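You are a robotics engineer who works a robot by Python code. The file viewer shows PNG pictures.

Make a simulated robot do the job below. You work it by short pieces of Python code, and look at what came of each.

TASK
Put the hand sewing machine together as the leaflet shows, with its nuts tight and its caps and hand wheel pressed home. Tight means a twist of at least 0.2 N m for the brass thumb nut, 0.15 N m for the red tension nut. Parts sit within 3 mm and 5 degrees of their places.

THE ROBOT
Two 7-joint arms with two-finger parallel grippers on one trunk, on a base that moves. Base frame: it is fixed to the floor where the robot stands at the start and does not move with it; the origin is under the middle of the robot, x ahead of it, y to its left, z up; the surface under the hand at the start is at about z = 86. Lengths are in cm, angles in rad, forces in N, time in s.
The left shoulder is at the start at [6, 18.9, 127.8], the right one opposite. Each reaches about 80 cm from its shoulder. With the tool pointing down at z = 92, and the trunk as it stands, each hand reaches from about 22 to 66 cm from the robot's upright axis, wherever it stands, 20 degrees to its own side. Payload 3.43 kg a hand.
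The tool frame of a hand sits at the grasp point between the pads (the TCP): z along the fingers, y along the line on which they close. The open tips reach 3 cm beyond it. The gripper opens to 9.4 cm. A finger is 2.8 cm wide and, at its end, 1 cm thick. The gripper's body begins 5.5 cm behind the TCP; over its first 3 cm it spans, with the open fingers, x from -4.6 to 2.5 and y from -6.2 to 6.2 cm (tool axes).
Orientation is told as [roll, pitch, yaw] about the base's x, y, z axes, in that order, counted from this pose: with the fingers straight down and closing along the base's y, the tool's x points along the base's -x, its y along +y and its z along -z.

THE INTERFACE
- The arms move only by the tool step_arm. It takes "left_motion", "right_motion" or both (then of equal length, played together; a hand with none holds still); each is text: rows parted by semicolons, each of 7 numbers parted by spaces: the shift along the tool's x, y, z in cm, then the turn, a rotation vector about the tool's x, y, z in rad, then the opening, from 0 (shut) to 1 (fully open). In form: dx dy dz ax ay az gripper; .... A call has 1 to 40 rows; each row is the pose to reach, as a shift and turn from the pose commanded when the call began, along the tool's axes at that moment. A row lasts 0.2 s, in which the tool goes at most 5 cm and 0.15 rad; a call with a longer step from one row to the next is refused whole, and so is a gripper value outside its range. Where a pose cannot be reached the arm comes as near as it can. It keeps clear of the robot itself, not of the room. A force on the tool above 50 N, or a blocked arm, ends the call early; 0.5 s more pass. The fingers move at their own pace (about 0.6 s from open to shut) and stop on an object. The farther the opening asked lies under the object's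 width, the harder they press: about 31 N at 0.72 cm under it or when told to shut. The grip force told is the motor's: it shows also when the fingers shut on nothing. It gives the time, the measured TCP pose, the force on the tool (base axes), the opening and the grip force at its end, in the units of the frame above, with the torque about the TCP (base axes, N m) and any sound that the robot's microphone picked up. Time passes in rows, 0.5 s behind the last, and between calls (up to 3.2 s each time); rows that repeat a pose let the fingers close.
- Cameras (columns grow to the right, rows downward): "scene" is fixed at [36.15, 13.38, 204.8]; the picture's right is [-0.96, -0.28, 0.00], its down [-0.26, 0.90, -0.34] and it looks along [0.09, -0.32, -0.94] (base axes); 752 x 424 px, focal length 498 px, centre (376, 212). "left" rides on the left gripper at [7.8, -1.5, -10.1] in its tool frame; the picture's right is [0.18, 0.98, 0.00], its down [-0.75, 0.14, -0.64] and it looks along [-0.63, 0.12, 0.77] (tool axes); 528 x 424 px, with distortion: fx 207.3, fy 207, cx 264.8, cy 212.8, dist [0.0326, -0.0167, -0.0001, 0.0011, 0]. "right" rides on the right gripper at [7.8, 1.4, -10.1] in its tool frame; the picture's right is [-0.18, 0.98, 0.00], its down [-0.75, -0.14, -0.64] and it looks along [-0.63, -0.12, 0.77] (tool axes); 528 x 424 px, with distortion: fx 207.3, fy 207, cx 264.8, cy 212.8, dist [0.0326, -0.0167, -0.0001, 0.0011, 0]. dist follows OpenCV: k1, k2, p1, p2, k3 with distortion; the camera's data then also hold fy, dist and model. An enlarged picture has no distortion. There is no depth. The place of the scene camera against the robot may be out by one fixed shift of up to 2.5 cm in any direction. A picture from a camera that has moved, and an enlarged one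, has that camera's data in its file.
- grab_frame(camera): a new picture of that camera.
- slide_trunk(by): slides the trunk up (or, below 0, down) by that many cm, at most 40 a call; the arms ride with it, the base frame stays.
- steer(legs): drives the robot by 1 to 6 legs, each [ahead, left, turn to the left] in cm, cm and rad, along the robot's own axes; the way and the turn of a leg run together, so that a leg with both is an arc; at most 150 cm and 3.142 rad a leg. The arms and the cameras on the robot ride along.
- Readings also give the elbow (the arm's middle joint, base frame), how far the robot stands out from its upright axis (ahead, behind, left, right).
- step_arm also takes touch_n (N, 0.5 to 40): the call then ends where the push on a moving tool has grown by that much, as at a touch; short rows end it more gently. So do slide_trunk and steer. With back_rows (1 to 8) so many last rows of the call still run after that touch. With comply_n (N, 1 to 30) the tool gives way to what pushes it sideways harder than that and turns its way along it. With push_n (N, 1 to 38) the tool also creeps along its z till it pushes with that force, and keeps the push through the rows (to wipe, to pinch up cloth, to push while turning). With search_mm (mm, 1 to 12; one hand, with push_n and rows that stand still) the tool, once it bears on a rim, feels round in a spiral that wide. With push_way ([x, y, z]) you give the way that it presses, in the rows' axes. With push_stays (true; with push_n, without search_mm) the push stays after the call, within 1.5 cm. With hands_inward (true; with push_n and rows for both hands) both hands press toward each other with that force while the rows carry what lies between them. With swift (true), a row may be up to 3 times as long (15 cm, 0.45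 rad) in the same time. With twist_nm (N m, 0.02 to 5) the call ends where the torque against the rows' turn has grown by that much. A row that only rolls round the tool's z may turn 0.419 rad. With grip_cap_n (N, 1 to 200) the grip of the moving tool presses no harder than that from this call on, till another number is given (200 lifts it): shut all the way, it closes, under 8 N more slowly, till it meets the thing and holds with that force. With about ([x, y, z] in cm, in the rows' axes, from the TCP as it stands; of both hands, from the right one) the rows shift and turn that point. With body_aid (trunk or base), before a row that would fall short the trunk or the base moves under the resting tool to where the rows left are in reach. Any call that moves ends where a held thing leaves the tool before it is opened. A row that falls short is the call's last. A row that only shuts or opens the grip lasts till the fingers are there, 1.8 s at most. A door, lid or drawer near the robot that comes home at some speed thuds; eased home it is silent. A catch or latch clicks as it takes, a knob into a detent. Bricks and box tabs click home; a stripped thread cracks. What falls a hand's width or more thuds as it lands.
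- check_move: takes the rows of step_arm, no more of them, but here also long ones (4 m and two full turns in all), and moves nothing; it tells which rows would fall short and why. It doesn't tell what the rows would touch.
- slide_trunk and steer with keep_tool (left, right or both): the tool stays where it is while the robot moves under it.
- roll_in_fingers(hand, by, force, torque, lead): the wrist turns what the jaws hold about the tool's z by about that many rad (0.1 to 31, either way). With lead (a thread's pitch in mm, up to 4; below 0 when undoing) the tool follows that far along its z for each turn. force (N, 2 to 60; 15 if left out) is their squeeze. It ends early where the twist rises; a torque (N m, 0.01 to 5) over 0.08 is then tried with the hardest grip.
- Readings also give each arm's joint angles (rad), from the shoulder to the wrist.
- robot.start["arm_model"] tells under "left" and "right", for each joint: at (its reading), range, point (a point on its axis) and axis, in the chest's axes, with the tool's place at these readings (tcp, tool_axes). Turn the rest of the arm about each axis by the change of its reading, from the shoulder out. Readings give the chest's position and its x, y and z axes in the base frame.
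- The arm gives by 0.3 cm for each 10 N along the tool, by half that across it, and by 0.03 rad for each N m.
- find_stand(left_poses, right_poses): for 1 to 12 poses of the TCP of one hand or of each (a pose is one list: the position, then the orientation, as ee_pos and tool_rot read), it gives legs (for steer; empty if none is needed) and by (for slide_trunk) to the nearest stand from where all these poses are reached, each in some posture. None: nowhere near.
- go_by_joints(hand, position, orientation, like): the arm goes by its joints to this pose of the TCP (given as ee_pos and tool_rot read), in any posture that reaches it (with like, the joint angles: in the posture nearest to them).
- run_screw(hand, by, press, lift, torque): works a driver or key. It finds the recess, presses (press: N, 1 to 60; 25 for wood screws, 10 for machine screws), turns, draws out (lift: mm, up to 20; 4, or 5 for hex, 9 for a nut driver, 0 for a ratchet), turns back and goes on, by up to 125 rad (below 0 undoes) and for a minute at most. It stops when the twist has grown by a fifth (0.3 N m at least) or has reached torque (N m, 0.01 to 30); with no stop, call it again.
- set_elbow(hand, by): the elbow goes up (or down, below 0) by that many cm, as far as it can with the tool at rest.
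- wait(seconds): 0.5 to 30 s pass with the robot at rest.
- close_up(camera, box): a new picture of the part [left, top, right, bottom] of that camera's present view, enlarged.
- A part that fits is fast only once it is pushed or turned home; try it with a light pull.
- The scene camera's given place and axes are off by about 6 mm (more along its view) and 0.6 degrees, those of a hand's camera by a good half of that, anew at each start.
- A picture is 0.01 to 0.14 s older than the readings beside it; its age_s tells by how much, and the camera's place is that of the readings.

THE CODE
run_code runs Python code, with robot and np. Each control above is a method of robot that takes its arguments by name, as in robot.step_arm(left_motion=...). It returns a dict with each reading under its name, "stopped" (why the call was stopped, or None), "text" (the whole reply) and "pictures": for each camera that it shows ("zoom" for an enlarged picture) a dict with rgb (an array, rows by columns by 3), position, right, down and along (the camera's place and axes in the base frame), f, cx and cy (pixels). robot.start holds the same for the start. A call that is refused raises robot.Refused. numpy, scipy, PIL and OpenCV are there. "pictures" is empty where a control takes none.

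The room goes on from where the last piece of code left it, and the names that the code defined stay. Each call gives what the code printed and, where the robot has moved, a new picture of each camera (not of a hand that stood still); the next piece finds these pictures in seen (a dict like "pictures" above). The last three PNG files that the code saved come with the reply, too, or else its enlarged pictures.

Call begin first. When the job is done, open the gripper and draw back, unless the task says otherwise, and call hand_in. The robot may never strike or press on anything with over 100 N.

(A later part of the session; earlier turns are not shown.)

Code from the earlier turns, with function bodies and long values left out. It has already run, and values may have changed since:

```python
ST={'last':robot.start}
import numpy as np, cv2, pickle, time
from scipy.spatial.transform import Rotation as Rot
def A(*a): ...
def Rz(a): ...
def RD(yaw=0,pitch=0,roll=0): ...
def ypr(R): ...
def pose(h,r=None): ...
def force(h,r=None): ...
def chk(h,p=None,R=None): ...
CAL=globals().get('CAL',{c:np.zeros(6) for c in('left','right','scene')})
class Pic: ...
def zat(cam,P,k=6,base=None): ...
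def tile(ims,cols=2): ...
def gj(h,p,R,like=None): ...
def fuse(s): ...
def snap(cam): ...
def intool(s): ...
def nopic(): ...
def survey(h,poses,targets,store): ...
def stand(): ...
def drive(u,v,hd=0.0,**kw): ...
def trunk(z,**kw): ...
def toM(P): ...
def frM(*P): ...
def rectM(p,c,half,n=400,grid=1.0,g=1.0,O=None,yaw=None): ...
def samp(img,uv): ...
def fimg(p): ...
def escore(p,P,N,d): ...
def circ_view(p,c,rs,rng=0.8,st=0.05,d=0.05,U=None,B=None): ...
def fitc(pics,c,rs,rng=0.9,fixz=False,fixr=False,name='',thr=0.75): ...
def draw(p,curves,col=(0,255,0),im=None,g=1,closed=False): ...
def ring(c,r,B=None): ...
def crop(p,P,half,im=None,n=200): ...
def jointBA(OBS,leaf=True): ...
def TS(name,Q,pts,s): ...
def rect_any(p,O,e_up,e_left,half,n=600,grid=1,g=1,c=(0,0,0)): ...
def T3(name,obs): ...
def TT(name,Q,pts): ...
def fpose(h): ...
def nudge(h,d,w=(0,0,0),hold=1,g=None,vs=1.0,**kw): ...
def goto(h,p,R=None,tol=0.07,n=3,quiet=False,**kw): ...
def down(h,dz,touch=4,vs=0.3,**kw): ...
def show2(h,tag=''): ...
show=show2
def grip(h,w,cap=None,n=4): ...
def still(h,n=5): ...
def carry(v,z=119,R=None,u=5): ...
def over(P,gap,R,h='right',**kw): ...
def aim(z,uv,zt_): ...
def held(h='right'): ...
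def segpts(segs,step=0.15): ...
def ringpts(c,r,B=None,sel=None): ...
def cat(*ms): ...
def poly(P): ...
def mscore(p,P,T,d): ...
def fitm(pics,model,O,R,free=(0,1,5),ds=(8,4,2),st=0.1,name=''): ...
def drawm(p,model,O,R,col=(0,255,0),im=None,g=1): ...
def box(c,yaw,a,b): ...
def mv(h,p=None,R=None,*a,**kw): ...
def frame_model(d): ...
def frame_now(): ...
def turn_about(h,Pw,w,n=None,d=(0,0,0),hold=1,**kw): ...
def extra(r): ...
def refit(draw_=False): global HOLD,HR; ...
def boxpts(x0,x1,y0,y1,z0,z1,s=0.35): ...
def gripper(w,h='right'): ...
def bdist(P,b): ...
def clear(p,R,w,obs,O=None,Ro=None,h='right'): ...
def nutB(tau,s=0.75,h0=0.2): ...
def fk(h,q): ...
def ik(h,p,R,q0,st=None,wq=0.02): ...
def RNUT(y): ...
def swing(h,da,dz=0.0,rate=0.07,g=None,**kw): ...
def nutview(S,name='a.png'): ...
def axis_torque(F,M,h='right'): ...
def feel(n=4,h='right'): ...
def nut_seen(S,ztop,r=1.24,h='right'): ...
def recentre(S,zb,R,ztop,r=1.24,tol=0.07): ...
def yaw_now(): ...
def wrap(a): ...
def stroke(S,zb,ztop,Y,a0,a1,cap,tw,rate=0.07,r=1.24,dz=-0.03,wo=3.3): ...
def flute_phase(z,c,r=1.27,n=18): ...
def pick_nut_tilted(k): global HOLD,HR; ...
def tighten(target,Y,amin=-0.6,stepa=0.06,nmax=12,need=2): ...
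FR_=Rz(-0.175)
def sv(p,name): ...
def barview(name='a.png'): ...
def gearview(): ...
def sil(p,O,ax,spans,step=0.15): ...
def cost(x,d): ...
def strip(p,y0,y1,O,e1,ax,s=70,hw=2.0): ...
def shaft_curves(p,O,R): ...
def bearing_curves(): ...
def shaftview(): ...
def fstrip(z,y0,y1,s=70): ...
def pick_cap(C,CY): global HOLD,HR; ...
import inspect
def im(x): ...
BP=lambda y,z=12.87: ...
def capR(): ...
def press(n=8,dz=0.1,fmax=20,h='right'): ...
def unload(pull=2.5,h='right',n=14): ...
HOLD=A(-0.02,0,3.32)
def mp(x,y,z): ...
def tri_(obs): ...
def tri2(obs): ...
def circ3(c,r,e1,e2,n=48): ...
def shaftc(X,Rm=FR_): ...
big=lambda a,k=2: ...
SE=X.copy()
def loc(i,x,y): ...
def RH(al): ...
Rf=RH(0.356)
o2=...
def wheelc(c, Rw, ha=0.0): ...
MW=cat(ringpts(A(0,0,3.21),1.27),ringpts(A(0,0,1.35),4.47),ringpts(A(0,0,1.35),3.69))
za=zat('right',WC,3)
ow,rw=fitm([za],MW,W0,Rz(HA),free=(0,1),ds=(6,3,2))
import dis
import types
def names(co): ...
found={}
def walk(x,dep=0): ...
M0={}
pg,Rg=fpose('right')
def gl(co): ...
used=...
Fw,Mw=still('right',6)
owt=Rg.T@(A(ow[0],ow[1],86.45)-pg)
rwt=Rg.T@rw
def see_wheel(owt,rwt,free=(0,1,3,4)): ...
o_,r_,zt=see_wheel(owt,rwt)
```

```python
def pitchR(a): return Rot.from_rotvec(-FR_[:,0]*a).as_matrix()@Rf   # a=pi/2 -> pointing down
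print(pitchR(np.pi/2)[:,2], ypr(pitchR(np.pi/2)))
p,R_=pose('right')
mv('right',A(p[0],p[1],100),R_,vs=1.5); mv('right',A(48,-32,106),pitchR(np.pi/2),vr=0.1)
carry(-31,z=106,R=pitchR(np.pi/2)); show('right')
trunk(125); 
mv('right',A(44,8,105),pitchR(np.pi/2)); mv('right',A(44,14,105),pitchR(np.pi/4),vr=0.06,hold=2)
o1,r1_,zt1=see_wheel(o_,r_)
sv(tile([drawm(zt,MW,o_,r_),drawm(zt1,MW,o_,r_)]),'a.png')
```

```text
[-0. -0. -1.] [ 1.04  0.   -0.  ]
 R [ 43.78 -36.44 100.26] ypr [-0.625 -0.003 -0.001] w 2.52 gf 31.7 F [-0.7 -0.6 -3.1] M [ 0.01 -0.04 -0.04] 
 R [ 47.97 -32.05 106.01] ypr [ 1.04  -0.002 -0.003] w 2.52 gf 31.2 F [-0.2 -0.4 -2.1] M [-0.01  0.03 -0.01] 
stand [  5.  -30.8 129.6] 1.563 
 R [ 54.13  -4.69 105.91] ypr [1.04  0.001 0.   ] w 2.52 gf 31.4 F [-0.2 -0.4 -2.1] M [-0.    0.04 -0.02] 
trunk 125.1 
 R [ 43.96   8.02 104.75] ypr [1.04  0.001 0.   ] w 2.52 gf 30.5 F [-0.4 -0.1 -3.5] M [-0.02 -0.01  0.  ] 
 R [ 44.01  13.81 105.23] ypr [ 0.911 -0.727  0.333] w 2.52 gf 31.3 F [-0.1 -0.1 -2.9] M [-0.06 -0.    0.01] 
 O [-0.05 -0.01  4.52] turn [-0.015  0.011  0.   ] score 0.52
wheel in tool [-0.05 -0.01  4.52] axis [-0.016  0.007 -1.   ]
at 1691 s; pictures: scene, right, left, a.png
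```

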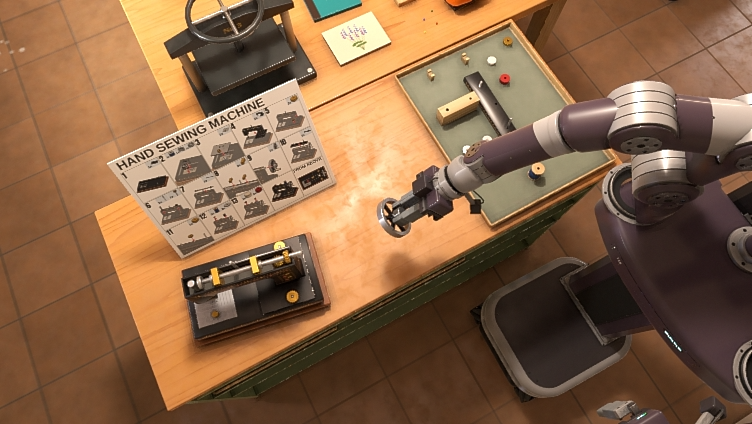

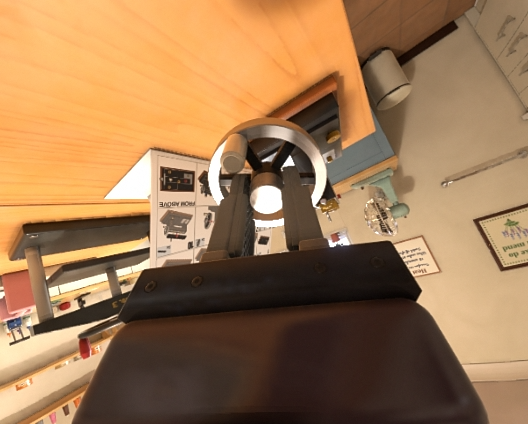

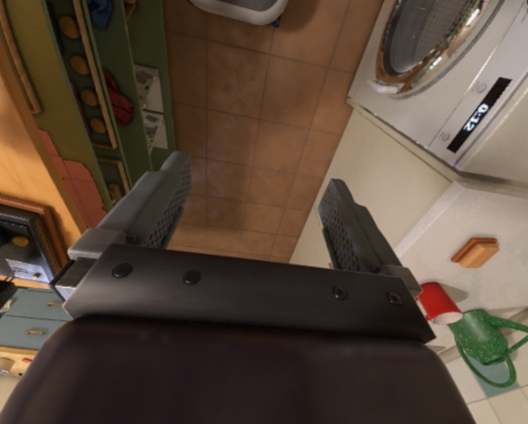

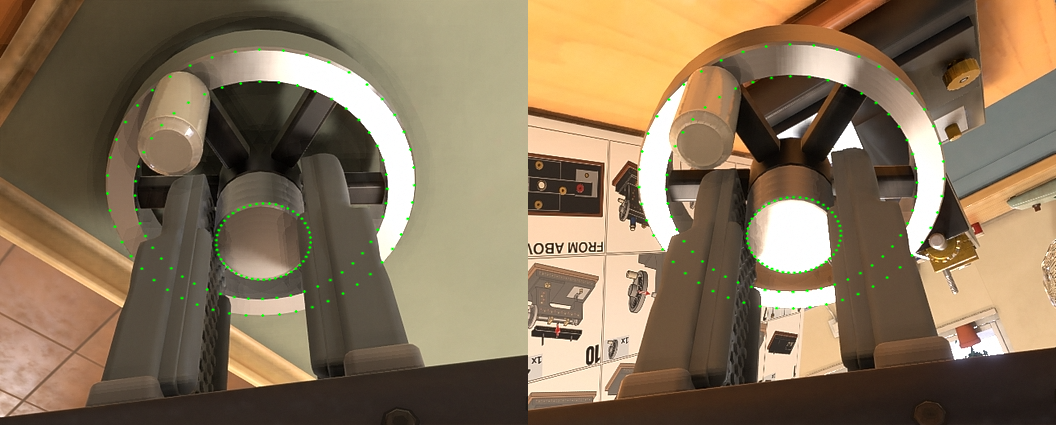

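```python
EY=FR_[:,1]
def wheel_at(gap,dx=0,dz=0,R_=None,**kw):
    R_=Rf if R_ is None else R_
    return goto('right',SE-EY*gap+FR_@A(dx,0,dz)-R_@HOLD,R_,**kw)
HOLD=A(-0.04,0,4.52)
mv('right',SE-EY*12+A(0,0,1)-Rf@HOLD,Rf,vr=0.06)
wheel_at(8)
o2,r2_,zt2=see_wheel(o1,r1_)
za=zat('right',SE,5)
sv(tile([drawm(zt2,MW,o2,r2_),draw(za,shaftc(SE))]),'a.png'); print(ST['last']['right_joint angles'])
```

```text
Traceback (most recent call last):
  File "code160", line 6, in <module>
    mv('right',SE-EY*12+A(0,0,1)-Rf@HOLD,Rf,vr=0.06)
    ~~^^^^^^^^^^^^^^^^^^^^^^^^^^^^^^^^^^^^^^^^^^^^^^
  File "code67", line 8, in mv
    if not c.startswith('every'): raise Stop(c)
                                  ^^^^^^^^^^^^^
Stop: right hand would fall short: row 3, 4 (row 3: joint 3, 6 at its end (1 is at the shoulder); short by 0.6 cm and 0.07 rad; another posture of the arm reaches the last pose; with body_aid the robot looks for a place from which the rows are in reach)
at 1691 s; pictures: scene
```

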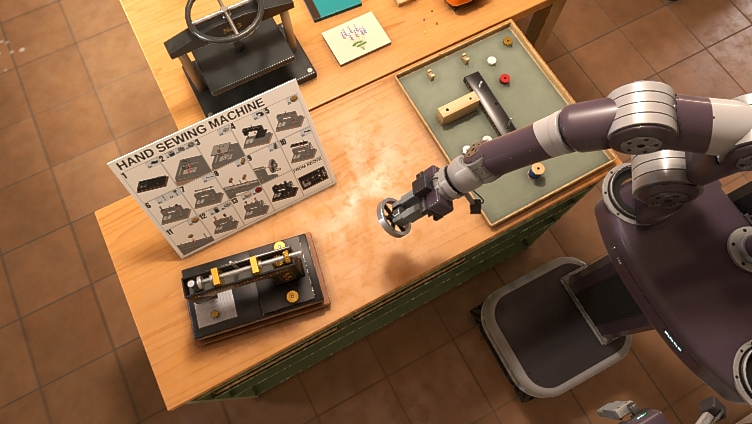

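```python
print(ST['last']['right_joint angles'], ST['last']['right_elbow'], stand())
for gap in (12,8,4,0,-1.8):
    print(gap,chk('right',SE-EY*gap-Rf@HOLD,Rf)[:170])
print(ik('right',SE-EY*8-Rf@HOLD,Rf,np.array(ST['last']['right_joint angles'])))
```

```text
[0.609, -0.283, 1.641, 1.166, 1.939, 0.326, -1.925] [10.41, -32.87, 139.67] (array([  4.969, -30.838, 124.62 ]), np.float64(1.5624852126506887))
12 right hand would fall short: row 3, 4 (row 3: joint 3, 6 at its end (1 is at the shoulder); short by 0.7 cm and 0.087 rad; another posture of the arm reaches the last pos
8 right hand would fall short: row 4 (row 4: joint 3, 6 at its end (1 is at the shoulder); short by 2.7 cm and 0.209 rad; another posture of the arm reaches the last pose; 
4 every row is in reach
0 every row is in reach
-1.8 every row is in reach
(array([ 0.491,  0.462,  1.658,  0.482,  2.75 ,  0.96 , -2.587]), np.float64(2.450392273863552), np.float64(1.1102230246251565e-16))
at 1691 s; pictures: scene
```

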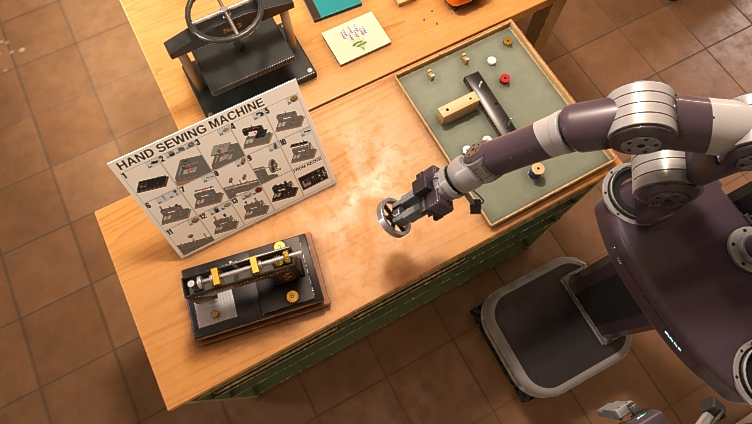

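```python
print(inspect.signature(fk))
mv('right',A(44,12,116),pitchR(np.pi/4),vr=0.06)
qa=np.array(ST['last']['right_joint angles']); print(qa)
pt=A(43,18,114); qb,e1,e2=ik('right',pt,pitchR(0.25),np.array([0.5,1.0,0.5,1.4,-0.33,-1.3,0.41])); print(qb.round(2),e1,e2)
for t in np.linspace(0,1,9):
    o=fk('right',qa+(qb-qa)*t); print(np.round(o[0],1),np.round(o[1][:,2],2))
```

```text
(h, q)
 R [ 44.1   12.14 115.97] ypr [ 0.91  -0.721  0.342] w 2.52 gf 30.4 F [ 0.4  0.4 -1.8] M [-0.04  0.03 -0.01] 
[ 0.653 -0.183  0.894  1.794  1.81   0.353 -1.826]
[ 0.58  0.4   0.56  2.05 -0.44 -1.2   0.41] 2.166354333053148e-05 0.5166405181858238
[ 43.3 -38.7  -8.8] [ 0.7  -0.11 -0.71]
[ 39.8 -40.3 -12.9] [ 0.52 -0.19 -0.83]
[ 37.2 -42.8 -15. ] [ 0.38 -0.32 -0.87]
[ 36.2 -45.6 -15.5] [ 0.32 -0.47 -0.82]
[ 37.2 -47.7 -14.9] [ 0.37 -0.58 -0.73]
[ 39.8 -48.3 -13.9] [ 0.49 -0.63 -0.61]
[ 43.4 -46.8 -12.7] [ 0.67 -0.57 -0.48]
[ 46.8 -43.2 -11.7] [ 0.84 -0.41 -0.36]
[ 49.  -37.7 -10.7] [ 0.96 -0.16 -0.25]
at 1692 s; pictures: scene, right
```

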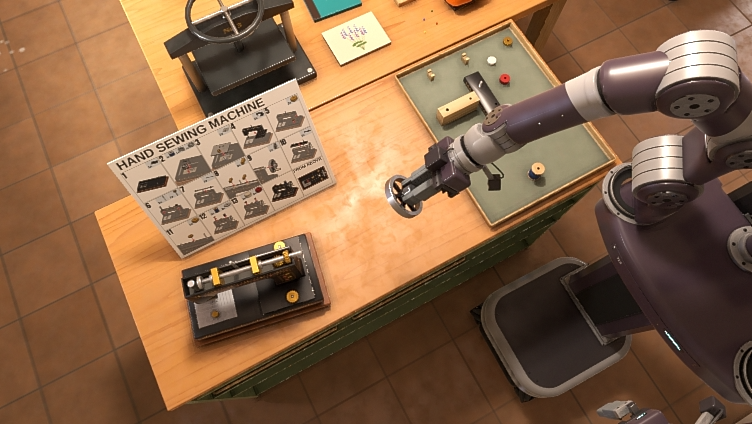

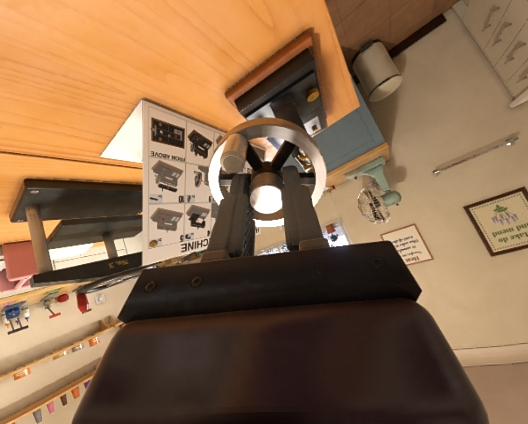

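```python
gj('right',pt,pitchR(0.25),like=qb)
mv('right',SE-EY*11+A(0,0,1)-Rf@HOLD,Rf,vr=0.06)
wheel_at(8)
o2,r2_,zt2=see_wheel(o1,r1_)
za=zat('right',SE,5)
sv(tile([drawm(zt2,MW,o2,r2_),draw(za,shaftc(SE))]),'a.png'); print(ST['last']['right_joint angles'])
```

```text
Traceback (most recent call last):
  File "code163", line 1, in <module>
    gj('right',pt,pitchR(0.25),like=qb)
    ~~^^^^^^^^^^^^^^^^^^^^^^^^^^^^^^^^^
  File "code15", line 5, in gj
    r=upd(robot.go_by_joints(hand=h,position=P,orientation=O,**kw)); show(h); print(r[h+'_joint angles']); return r
          ~~~~~~~~~~~~~~~~~~^^^^^^^^^^^^^^^^^^^^^^^^^^^^^^^^^^^^^^
Refused: it found no way there; nothing moved
at 1692 s; pictures: scene
```

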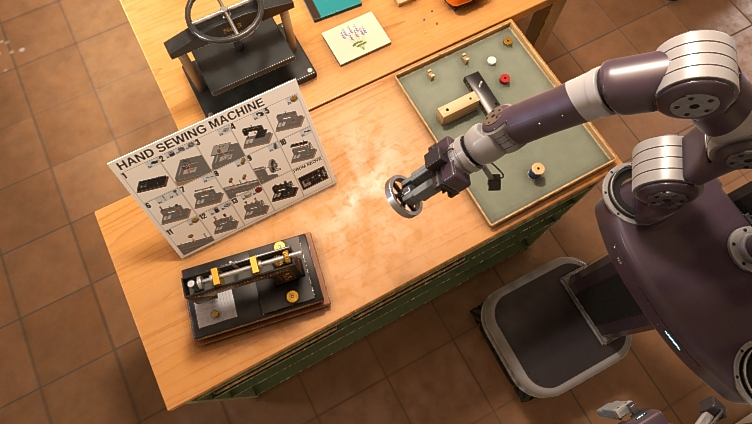

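```python
for pt,a in [(A(43,18,108),0.25),(A(43,17,106),0.1),(A(44,14,110),0.5),(A(43,18,110),0.0)]:
    qb,e1,e2=ik('right',pt,pitchR(a),np.array([0.5,1.0,0.5,1.4,-0.33,-1.3,0.41]))
    P_=np.array([fk('right',qa+(qb-qa)*t)[0] for t in np.linspace(0,1,21)])
    print(pt,a,qb.round(2),round(e2,2),'dip',(min(P_[0,2],P_[-1,2])-P_[:,2].min()).round(1),'zmin',(P_[:,2].min()+124.6).round(1),'umax',(5-P_[:,1].min()).round(1))
pt,a=A(43,18,108),0.25
qb,e1,e2=ik('right',pt,pitchR(a),np.array([0.5,1.0,0.5,1.4,-0.33,-1.3,0.41]))
try: gj('right',pt,pitchR(a),like=qb)
except robot.Refused as e: print('refused',e)
```

```text
[ 43.  18. 108.] 0.25 [ 0.58  0.59  0.63  1.93 -0.42 -1.33  0.35] 0.63 dip 1.2 zmin 106.7 umax 54.1
[ 43.  17. 106.] 0.1 [ 0.61  0.68  0.78  1.78 -0.44 -1.56  0.31] 0.45 dip 0.7 zmin 105.2 umax 55.8
[ 44.  14. 110.] 0.5 [ 0.67  0.37  0.55  2.1  -0.54 -0.97  0.43] 0.47 dip 1.4 zmin 108.5 umax 52.4
[ 43.  18. 110.] 0.0 [ 0.59  0.59  0.81  1.78 -0.43 -1.6   0.34] 0.41 dip 3.2 zmin 106.7 umax 56.0
refused it found no way there; nothing moved
at 1692 s; pictures: scene
```

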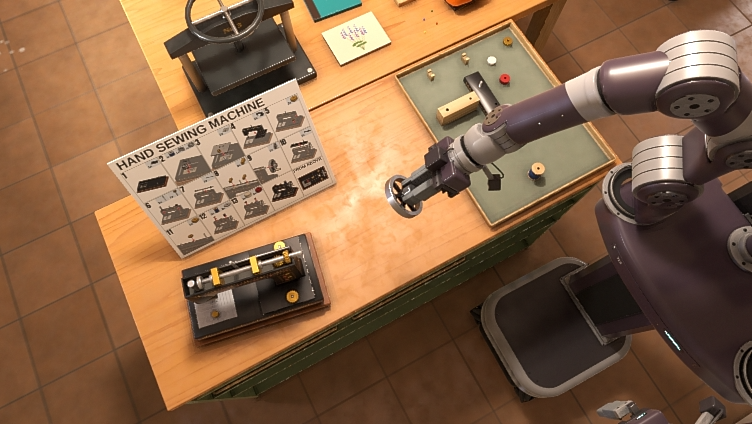

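```python
mv('right',A(43,8,112),pitchR(np.pi/2),vr=0.08); print(ST['last']['right_joint angles'])
s_,hd_=stand(); sh=s_[:2]+Rz(hd_)[:2,:2]@A(5.93,-18.84); print(sh)
rad=A(43,8)-sh; rad/=np.linalg.norm(rad); ang=np.arctan2(rad[0],rad[1]); print(ang)
Rin=lambda a: Rz(-(ang-0.175))@pitchR(a)
print(Rin(0)[:,2],rad)
for a,L in [(np.pi/2,38),(1.0,44),(0.5,48),(0.2,50)]:
    q=sh+rad*L; print(a,q,ik('right',A(q[0],q[1],110),Rin(a),np.array([0.5,0.5,0.5,1.9,0,0.6 if a>1.2 else -0.5,0.3]))[0].round(2))
```

```text
R [ 43.     7.99 111.92] ypr [ 1.038 -0.001 -0.002] w 2.52 gf 30.7 F [-0.6 -0.6 -2.9] M [0.   0.   0.07] 
[0.515, 0.546, -0.096, 2.002, -0.003, 0.688, 0.014]
[ 23.816 -25.122]
0.5249687633080806
[0.501 0.865 0.   ] [0.501 0.865]
1.5707963267948966 [42.861  7.761] [0.52 0.43 0.19 1.86 0.   0.65 0.36]
1.0 [45.868 12.953] [ 0.52  0.32  0.37  1.99 -0.   -0.1   0.36]
0.5 [47.873 16.414] [ 0.52  0.39  0.57  1.97 -0.   -0.86  0.36]
0.2 [48.876 18.145] [ 0.52  0.52  0.69  1.84 -0.   -1.28  0.36]
at 1695 s; pictures: scene, right
```

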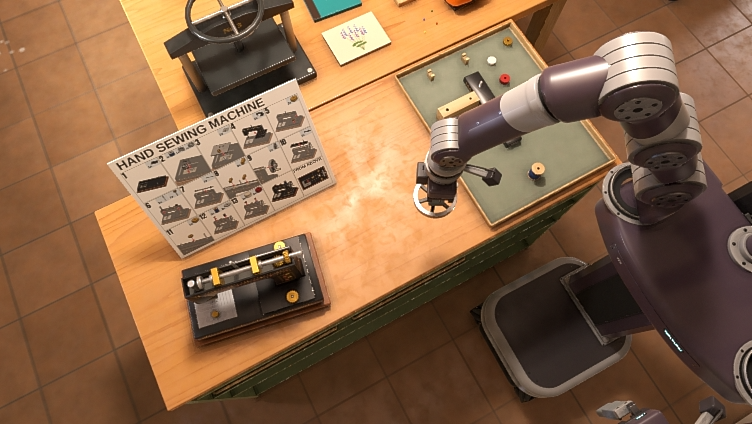

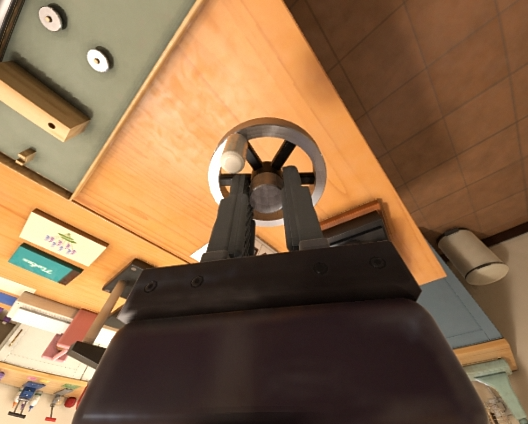

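```python
q=sh+rad*38; mv('right',A(q[0],q[1],111),Rin(np.pi/2),vr=0.08,hold=2); print(ST['last']['right_joint angles'])
q=sh+rad*48; mv('right',A(q[0],q[1],110),Rin(0.45),vr=0.1); print(ST['last']['right_joint angles'])
print(chk('right',SE-EY*11+A(0,0,1)-Rf@HOLD,Rf))
```

```text
R [ 42.9    7.74 111.1 ] ypr [ 0.695 -0.006 -0.   ] w 2.52 gf 31.3 F [ 0.5  1.3 -2.7] M [-0.01 -0.02 -0.02] 
[0.513, 0.548, -0.073, 2.012, -0.003, 0.651, 0.358]
 R [ 47.8   16.5  109.84] ypr [ 0.336 -1.002  0.623] w 2.52 gf 30.9 F [ 1.4  0.2 -3. ] M [-0.1   0.03  0.03] 
[0.51, 0.609, 0.258, 2.178, 0.01, -1.023, 0.356]
every row is in reach
at 1699 s; pictures: scene, right
```

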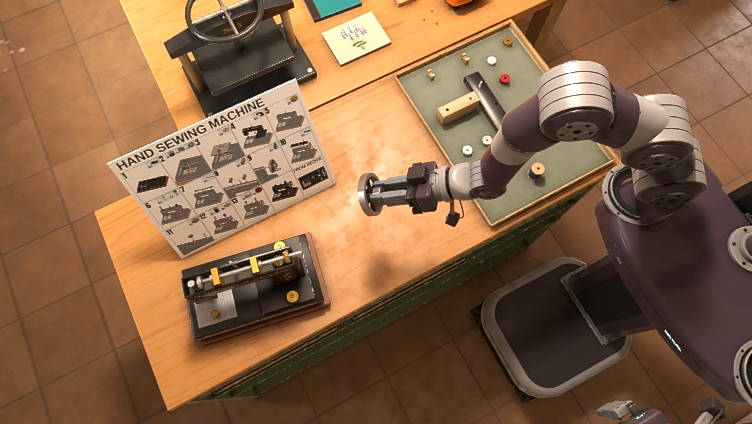

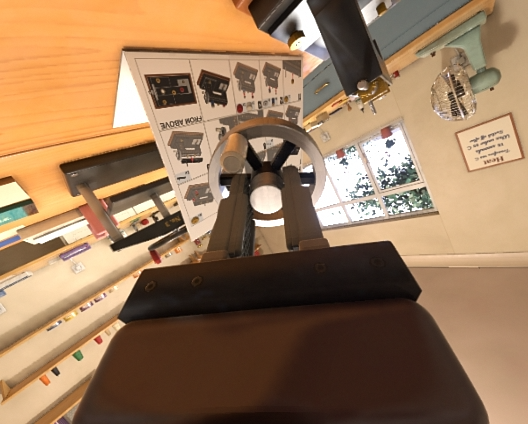

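```python
mv('right',SE-EY*11+A(0,0,1)-Rf@HOLD,Rf,vr=0.06)
wheel_at(8)
o2,r2_,zt2=see_wheel(o1,r1_)
za=zat('right',SE,6)
wheel_at(5); zb=zat('right',SE,6)
sv(tile([drawm(zt2,MW,o2,r2_),draw(za,shaftc(SE)),zb.rgb,draw(zb,shaftc(SE))]),'a.png'); print(ST['last']['right_joint angles'])
```

```text
R [ 43.7   22.06 104.63] ypr [-0.174 -1.215  1.568] w 2.52 gf 31.6 F [-0.6  0.1 -2.2] M [-0.09  0.01  0.03] 
goto [ 44.22  25.01 103.86] err [-0.1   0.07 -0.05] [-0.002 -0.002  0.002]
 O [-0.03  0.02  4.52] turn [-0.011  0.007  0.   ] score 0.44
wheel in tool [-0.03  0.02  4.52] axis [-0.022 -0.004 -1.   ]
goto [ 44.59  28.07 103.76] err [ 0.05 -0.04  0.06] [-0.002 -0.002  0.001]
[0.471, 1.134, 0.298, 1.593, -0.307, -1.464, 0.391]
at 1708 s; pictures: scene, right, a.png
```

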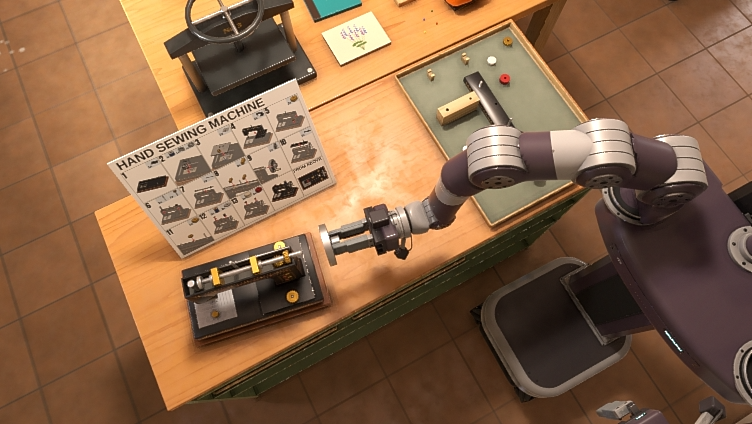

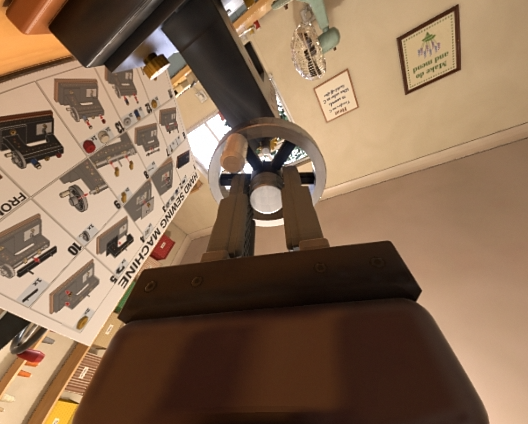

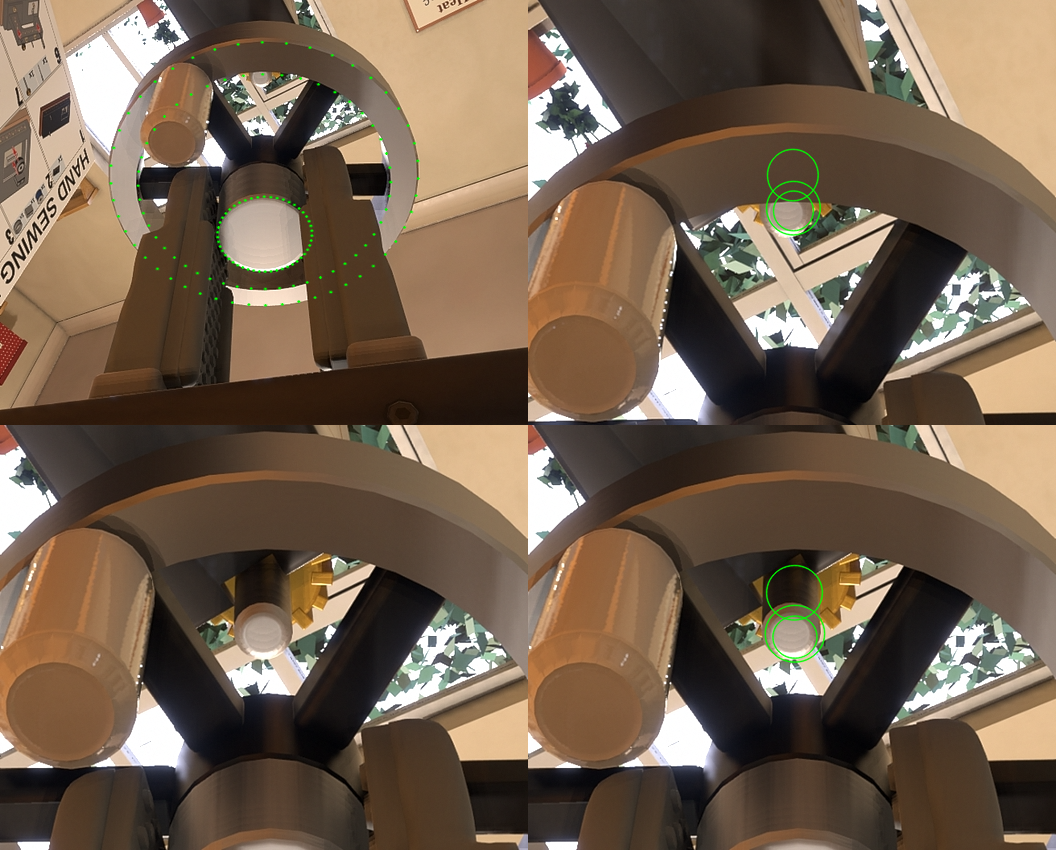

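```python
wheel_at(3.2,tol=0.05,vs=0.5); zc=zat('right',SE,6)
MS=cat(ringpts(A(0,0,0),0.37))
Rs=np.column_stack([FR_[:,0],-FR_[:,2],FR_[:,1]])
for q in (zb,zc):
    o_s,_=fitm([q],MS,SE,Rs,free=(0,2),ds=(4,2)) if False else (None,None)
def face(q):
    best=None
    g=cv2.GaussianBlur(q.rgb.astype(np.float32),(0,0),1.0)
    for dx in np.arange(-0.25,0.251,0.02):
        for dz in np.arange(-0.25,0.251,0.02):
            c=SE+FR_@A(dx,0,dz); s=0
            for r,dy in ((0.37,0),(0.5,0.13)):
                a=np.array([q.proj(P) for P in circ3(c+EY*dy,r-0.03,FR_[:,0],FR_[:,2],24)]); b=np.array([q.proj(P) for P in circ3(c+EY*dy,r+0.03,FR_[:,0],FR_[:,2],24)])
                s+=np.sqrt(np.abs(g[a[:,1].round().astype(int),a[:,0].round().astype(int)]-g[b[:,1].round().astype(int),b[:,0].round().astype(int)]).sum(1)).mean()
            if best is None or s>best[0]: best=(s,dx,dz)
    return best
fb,fc=face(zb),face(zc); print(fb,fc)
SE2=SE+FR_@A((fb[1]+fc[1])/2,0,(fb[2]+fc[2])/2)
sv(big(tile([draw(zb,shaftc(SE2))[120:330,150:380],draw(zc,shaftc(SE2))[120:330,150:380]]),3),'a.png')
o3,r3_,zt3=see_wheel(o2,r2_); o4,r4_,_=see_wheel(A(-0.05,0,4.52),rwt,free=(0,1))
```

```text
goto [ 44.95  29.78 103.78] err [0.01 0.03 0.03] [-0.002  0.001 -0.   ]
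(np.float32(19.362343), np.float64(0.02999999999999986), np.float64(-0.0500000000000001)) (np.float32(17.781626), np.float64(0.04999999999999982), np.float64(-0.0500000000000001))
 O [-0.03  0.02  4.52] turn [-0.003 -0.001  0.   ] score 0.44
wheel in tool [-0.03  0.02  4.52] axis [-0.021 -0.007 -1.   ]
 O [-0.04  0.03  4.52] turn [0. 0. 0.] score 0.43
wheel in tool [-0.04  0.03  4.52] axis [-0.004 -0.    -1.   ]
at 1711 s; pictures: scene, right, a.png
```

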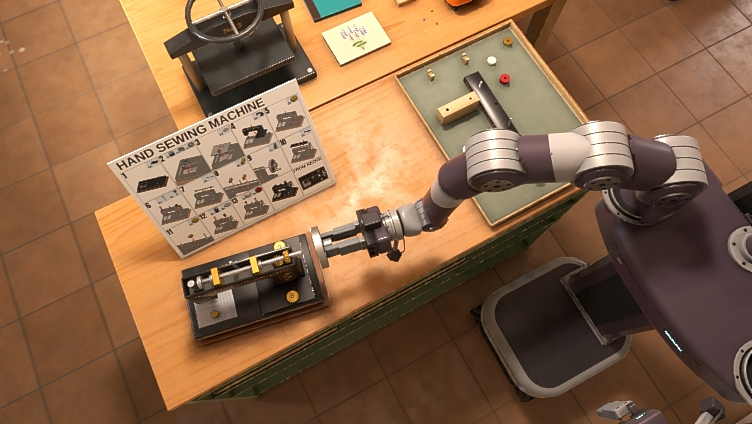

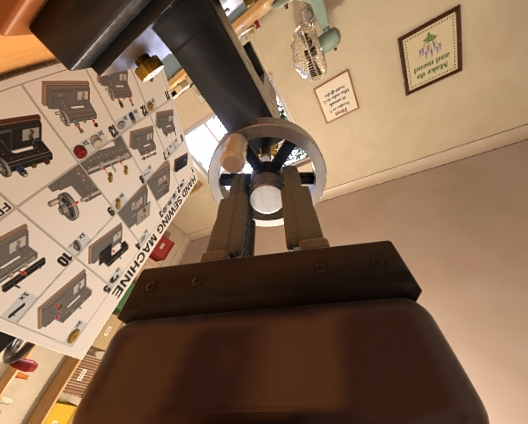

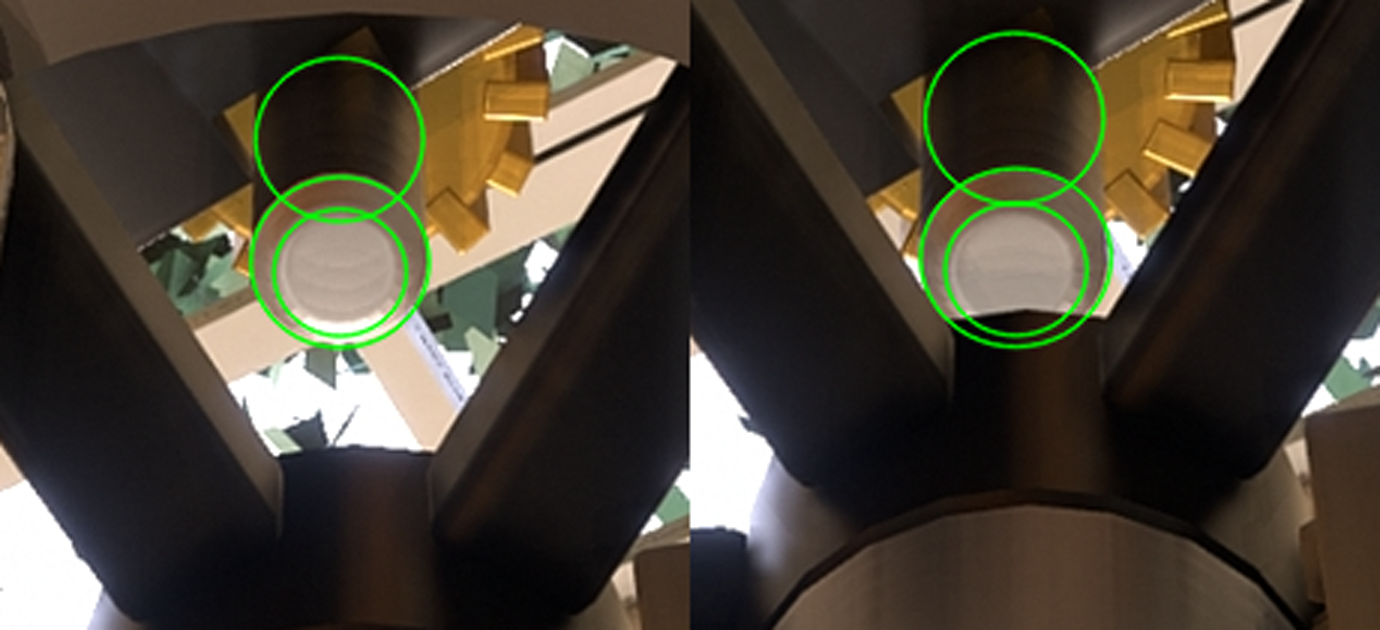

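```python
SE=SE2; HOLD=A(-0.04,0.02,4.52)
ref_scene=zat('scene',mp(0,8,3),4)
def wpos():
    p_,R_=fpose('right'); e=FR_.T@(p_+R_@HOLD-SE); w=Rot.from_matrix(R_@Rf.T).as_rotvec(); F_,M_=force('right')
    print('  bore at',e.round(2),'tilt',(FR_.T@w).round(3),'F',(FR_.T@F_).round(1),'M',(FR_.T@M_).round(2)); return e,FR_.T@F_
wheel_at(0.5,tol=0.05,vs=0.4); wpos()
r=nudge('right',EY*1.0,vs=0.07,touch_n=4); wpos()
z=zat('scene',SE,6); sv(z,'a.png')
```

```text
goto [ 45.48  32.45 103.77] err [ 0.01  0.   -0.01] [ 0.001 -0.    -0.   ]
  bore at [-0.01 -0.5   0.01] tilt [-0.001 -0.     0.   ] F [ 0.3  0.6 -3.4] M [-0.07 -0.03  0.03]
  bore at [0.08 0.51 0.02] tilt [ 0.001 -0.     0.001] F [-0.2 -1.5 -1. ] M [-0.02 -0.01  0.04]
at 1717 s; pictures: scene, right, a.png
```

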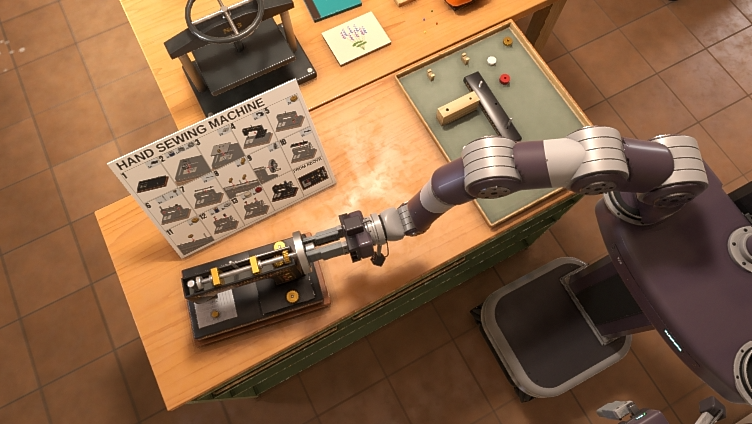

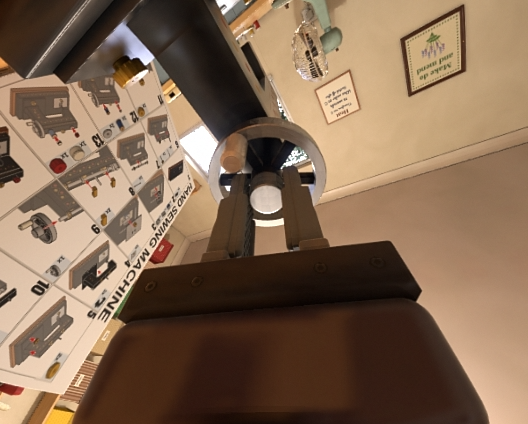

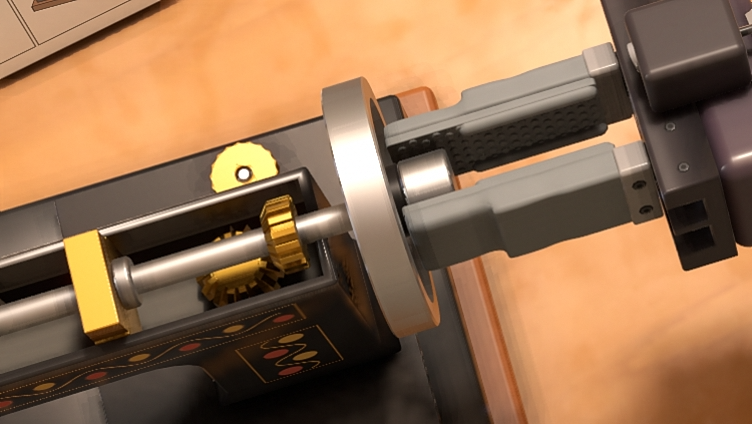

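```python
r=nudge('right',EY*1.6,vs=0.07,touch_n=4); wpos(); still('right',4); wpos()
z=zat('scene',SE,6); sv(z,'a.png')
```

```text
> heard: snap
   > stopped in row 22 (right hand): touch
  bore at [0.04 1.66 0.04] tilt [ 0.005 -0.     0.   ] F [ 0.1 -2.5 -0.3] M [ 0.1  -0.01  0.02]
  bore at [0.02 1.66 0.04] tilt [ 0.005 -0.    -0.002] F [ 0.5 -3.1 -1.2] M [ 0.09  0.01 -0.02]
at 1723 s; pictures: scene, right, a.png
```

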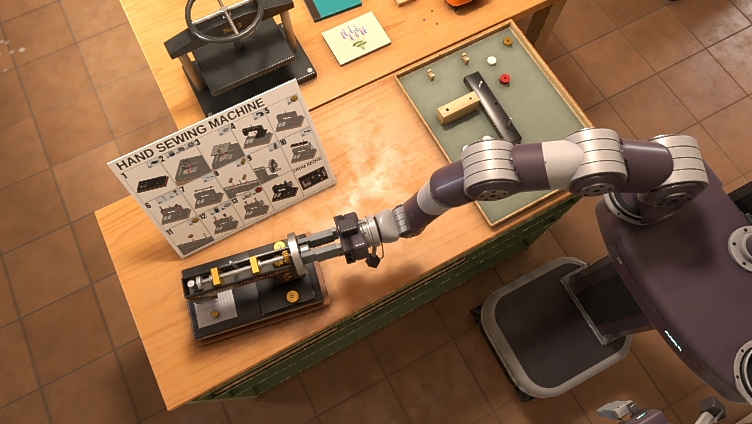

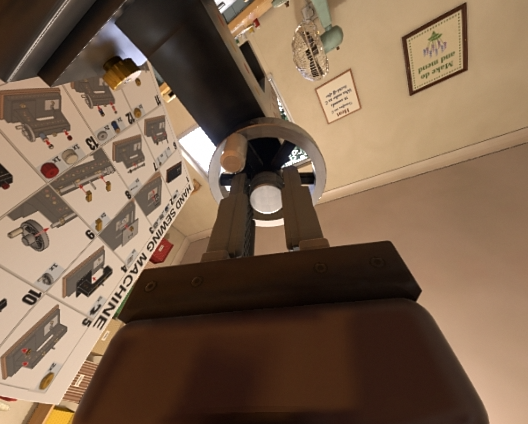

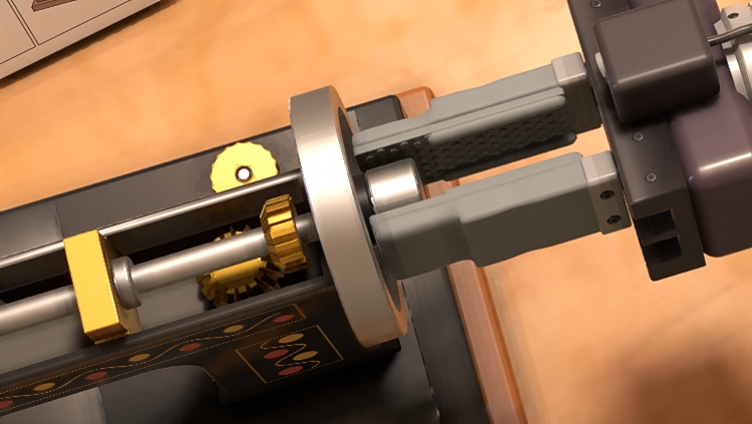

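```python
for i in range(6):
    nudge('right',EY*0.08,vs=0.04,hold=2); e,f=wpos()
    if f[1]<-7.5: break
print('pull')
for i in range(12):
    nudge('right',-EY*0.08,vs=0.04,hold=2); e,f=wpos()
    if f[1]>3.5: break
z2=zat('scene',SE,6); sv(tile([z.rgb,z2.rgb]),'a.png')
```

```text
bore at [0.03 1.66 0.04] tilt [ 0.005 -0.    -0.002] F [-0.1 -3.  -1.9] M [ 0.09  0.05 -0.02]
  bore at [0.03 1.66 0.03] tilt [ 0.004  0.    -0.001] F [ 0.3 -5.5 -1.6] M [ 0.09  0.01 -0.01]
  bore at [0.03 1.66 0.03] tilt [ 0.004  0.    -0.001] F [-1.1 -6.8 -1.3] M [ 0.13  0.03 -0.01]
  bore at [0.03 1.66 0.04] tilt [ 0.004  0.    -0.001] F [-0.2 -9.  -0.9] M [ 0.09  0.01 -0.01]
pull
  bore at [0.   1.66 0.04] tilt [ 0.004 -0.     0.002] F [-0.7 -7.1 -0.3] M [ 0.09 -0.   -0.01]
  bore at [-0.    1.67  0.04] tilt [ 0.004 -0.     0.002] F [ 0.1 -5.  -0.9] M [ 0.08 -0.01 -0.01]
  bore at [0.01 1.67 0.03] tilt [ 0.003 -0.     0.   ] F [-0.1 -4.9  0. ] M [ 0.07 -0.   -0.04]
  bore at [0.02 1.66 0.03] tilt [ 0.003  0.    -0.002] F [ 1.7 -3.3 -0.8] M [ 0.08  0.01 -0.03]
  bore at [0.01 1.66 0.03] tilt [ 0.003 -0.001 -0.001] F [-0.6 -1.2 -1.9] M [ 0.06 -0.02 -0.07]
  bore at [0.02 1.66 0.03] tilt [ 0.003 -0.001 -0.001] F [-0.1  0.1 -1.8] M [ 0.06  0.01 -0.07]
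  bore at [-0.08  1.61  0.11] tilt [ 0.003 -0.001 -0.002] F [ 0.2  1.  -1.6] M [ 0.06 -0.02 -0.08]
  bore at [-0.08  1.55  0.11] tilt [ 0.003 -0.001 -0.002] F [ 0.4  0.9 -1.1] M [ 0.07 -0.01 -0.04]
  bore at [0.03 1.46 0.07] tilt [ 0.004 -0.001 -0.002] F [ 1.   1.4 -0.7] M [ 0.04 -0.   -0.06]
  bore at [0.05 1.43 0.07] tilt [0.004 0.002 0.   ] F [-0.4  1.9 -0.4] M [ 0.04 -0.04  0.02]
  bore at [0.04 1.44 0.07] tilt [ 0.003  0.002 -0.001] F [ 1.4  3.7 -0.5] M [ 0.08  0.02 -0.02]
at 1738 s; pictures: scene, a.png
```

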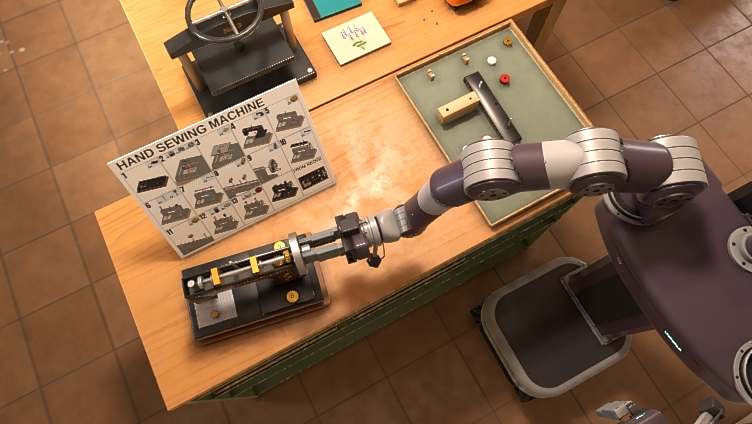

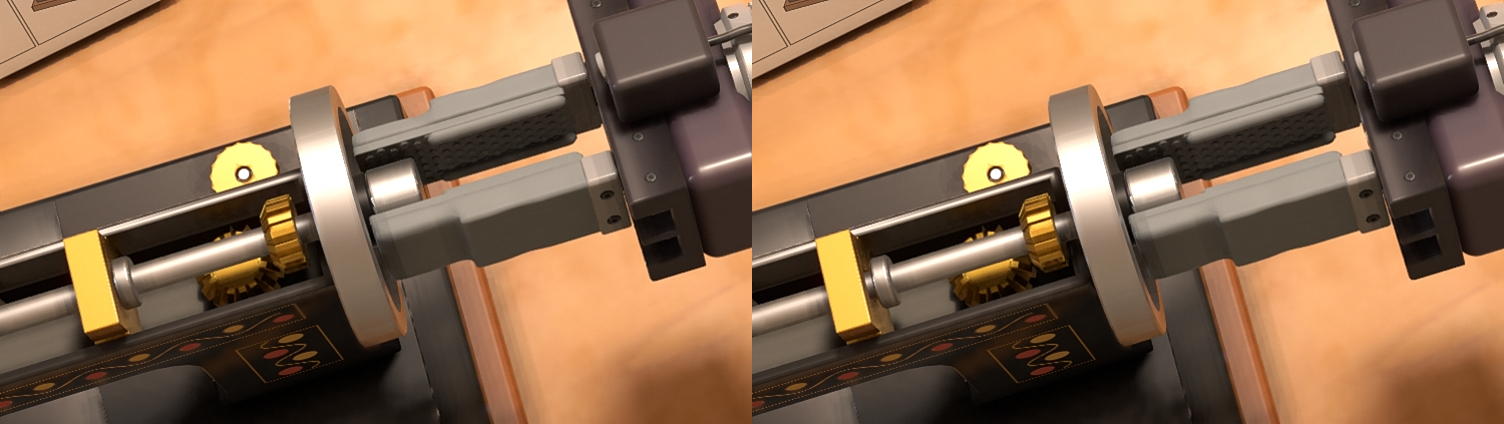

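```python
for i in range(8):
    nudge('right',EY*0.06,vs=0.04,hold=2); e,f=wpos()
    if e[1]>1.53: break
grip('right',4.0)
r=nudge('right',-EY*7,vs=0.5,touch_n=5); show('right')
z2=zat('scene',SE,6); zr=zat('right',SE-EY*1,3); sv(z2,'a.png'); sv(zr,'b.png')
```

```text
bore at [0.08 1.37 0.07] tilt [ 0.003  0.001 -0.001] F [-1.   3.  -0.6] M [ 0.09  0.   -0.02]
  bore at [0.08 1.38 0.07] tilt [ 0.003  0.001 -0.001] F [0.7 2.2 1. ] M [0.03 0.02 0.  ]
  bore at [0.08 1.38 0.07] tilt [ 0.003  0.001 -0.001] F [ 0.4  1.1 -0.5] M [ 0.04  0.02 -0.01]
  bore at [0.05 1.38 0.08] tilt [ 0.003 -0.     0.001] F [ 1.  -0.8 -0.5] M [ 0.    0.02 -0.06]
  bore at [0.06 1.43 0.08] tilt [ 0.003 -0.     0.002] F [-0.4 -1.2 -1. ] M [ 0.02 -0.01  0.01]
  bore at [0.06 1.43 0.08] tilt [ 0.003 -0.     0.002] F [-0.5 -0.  -0.8] M [ 0.02 -0.02  0.04]
  bore at [0.12 1.62 0.06] tilt [ 0.  0. -0.] F [ 0.9 -0.7 -0.8] M [-0.05  0.03 -0.03]
grip R [ 46.02  34.51 103.61] ypr [-0.174 -1.215  1.568] w 4.03 gf 0.1 F [-0.9  0.3  0.2] M [-0.03 -0.    0.02] 
 R [ 44.74  27.61 103.72] ypr [-0.172 -1.215  1.566] w 4.03 gf 0.1 F [-0.8  0.5  0.5] M [-0.02 -0.02  0.  ]
at 1748 s; pictures: scene, right, a.png, b.png
```

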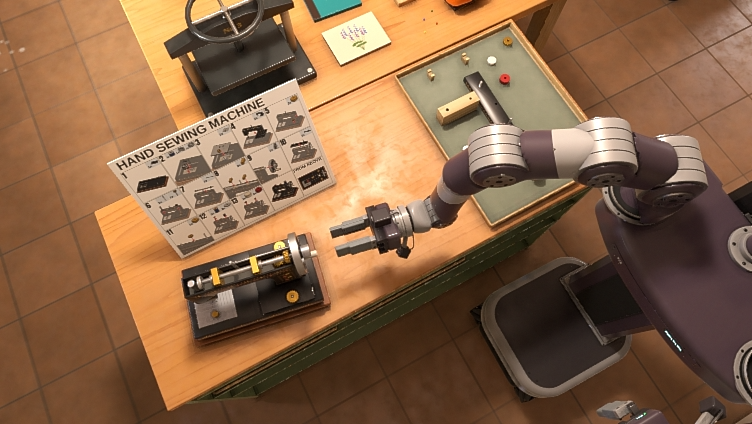

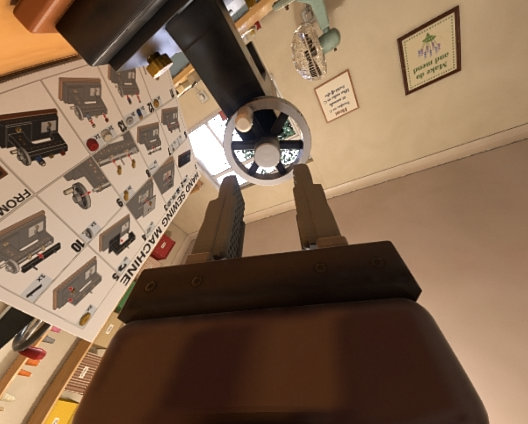

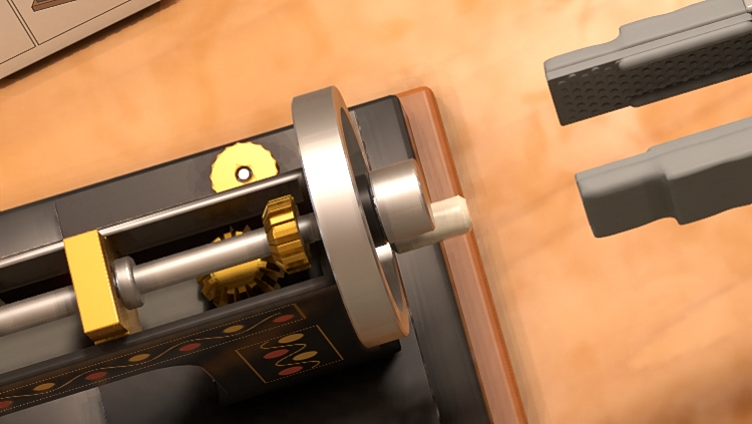

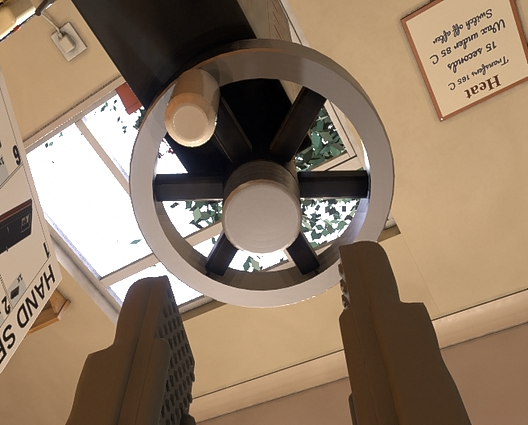

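```python
mv('right',SE-EY*11+A(0,0,1)-Rf@HOLD,Rf)
q=sh+rad*48; mv('right',A(q[0],q[1],110),Rin(0.45),vr=0.1); print(ST['last']['right_joint angles'])
q=sh+rad*38; mv('right',A(q[0],q[1],111),Rin(np.pi/2),vr=0.1); print(ST['last']['right_joint angles'])
trunk(131); show('right')
carry(-42,z=112,R=RD(0.8),u=6); grip('right',9.4)
CC=A(64,-24.3,88.5); CV={}
poses=[(A(62,-24,103),RD(0.0)),(A(70,-23,103),RD(0.0)),(A(56,-22,103),RD(1.57)),(A(64,-20,103),RD(1.57)),(A(71,-20,103),RD(1.57)),(A(60,-24,103),RD(2.6))]
for p_,R_ in poses: print(chk('right',p_,R_)[:100])
```

```text
R [ 43.67  21.93 104.8 ] ypr [-0.169 -1.214  1.565] w 4.03 gf 0.0 F [ 0.1 -0.6 -0.3] M [ 0.   -0.01 -0.01] 
 R [ 47.75  16.69 109.99] ypr [ 0.335 -1.002  0.629] w 4.03 gf 0.1 F [-0.1 -0.2 -0.5] M [-0.01  0.01 -0.02] 
[0.511, 0.569, 0.325, 2.135, 0.0, -1.007, 0.361]
 R [ 43.04   7.63 110.95] ypr [ 0.693 -0.007 -0.003] w 4.03 gf 0.1 F [-0.2 -0.1  0.5] M [-0.    0.01 -0.01] 
[0.518, 0.503, 0.017, 1.963, -0.005, 0.653, 0.354]
trunk 131.0 
 R [ 43.03   7.57 116.98] ypr [ 0.693 -0.006 -0.003] w 4.03 gf 0.1 F [ 0.2 -0.9  1. ] M [0.01 0.01 0.  ] 
stand [  6.  -41.8 131. ] 1.562 
grip R [ 54.99 -16.11 112.05] ypr [0.798 0.004 0.003] w 9.37 gf 0.0 F [-0.4  0.1  1.2] M [ 0.01  0.04 -0.01] 
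every row is in reach
every row is in reach
every row is in reach
every row is in reach
every row is in reach
every row is in reach
at 1760 s; pictures: scene, right, left
```

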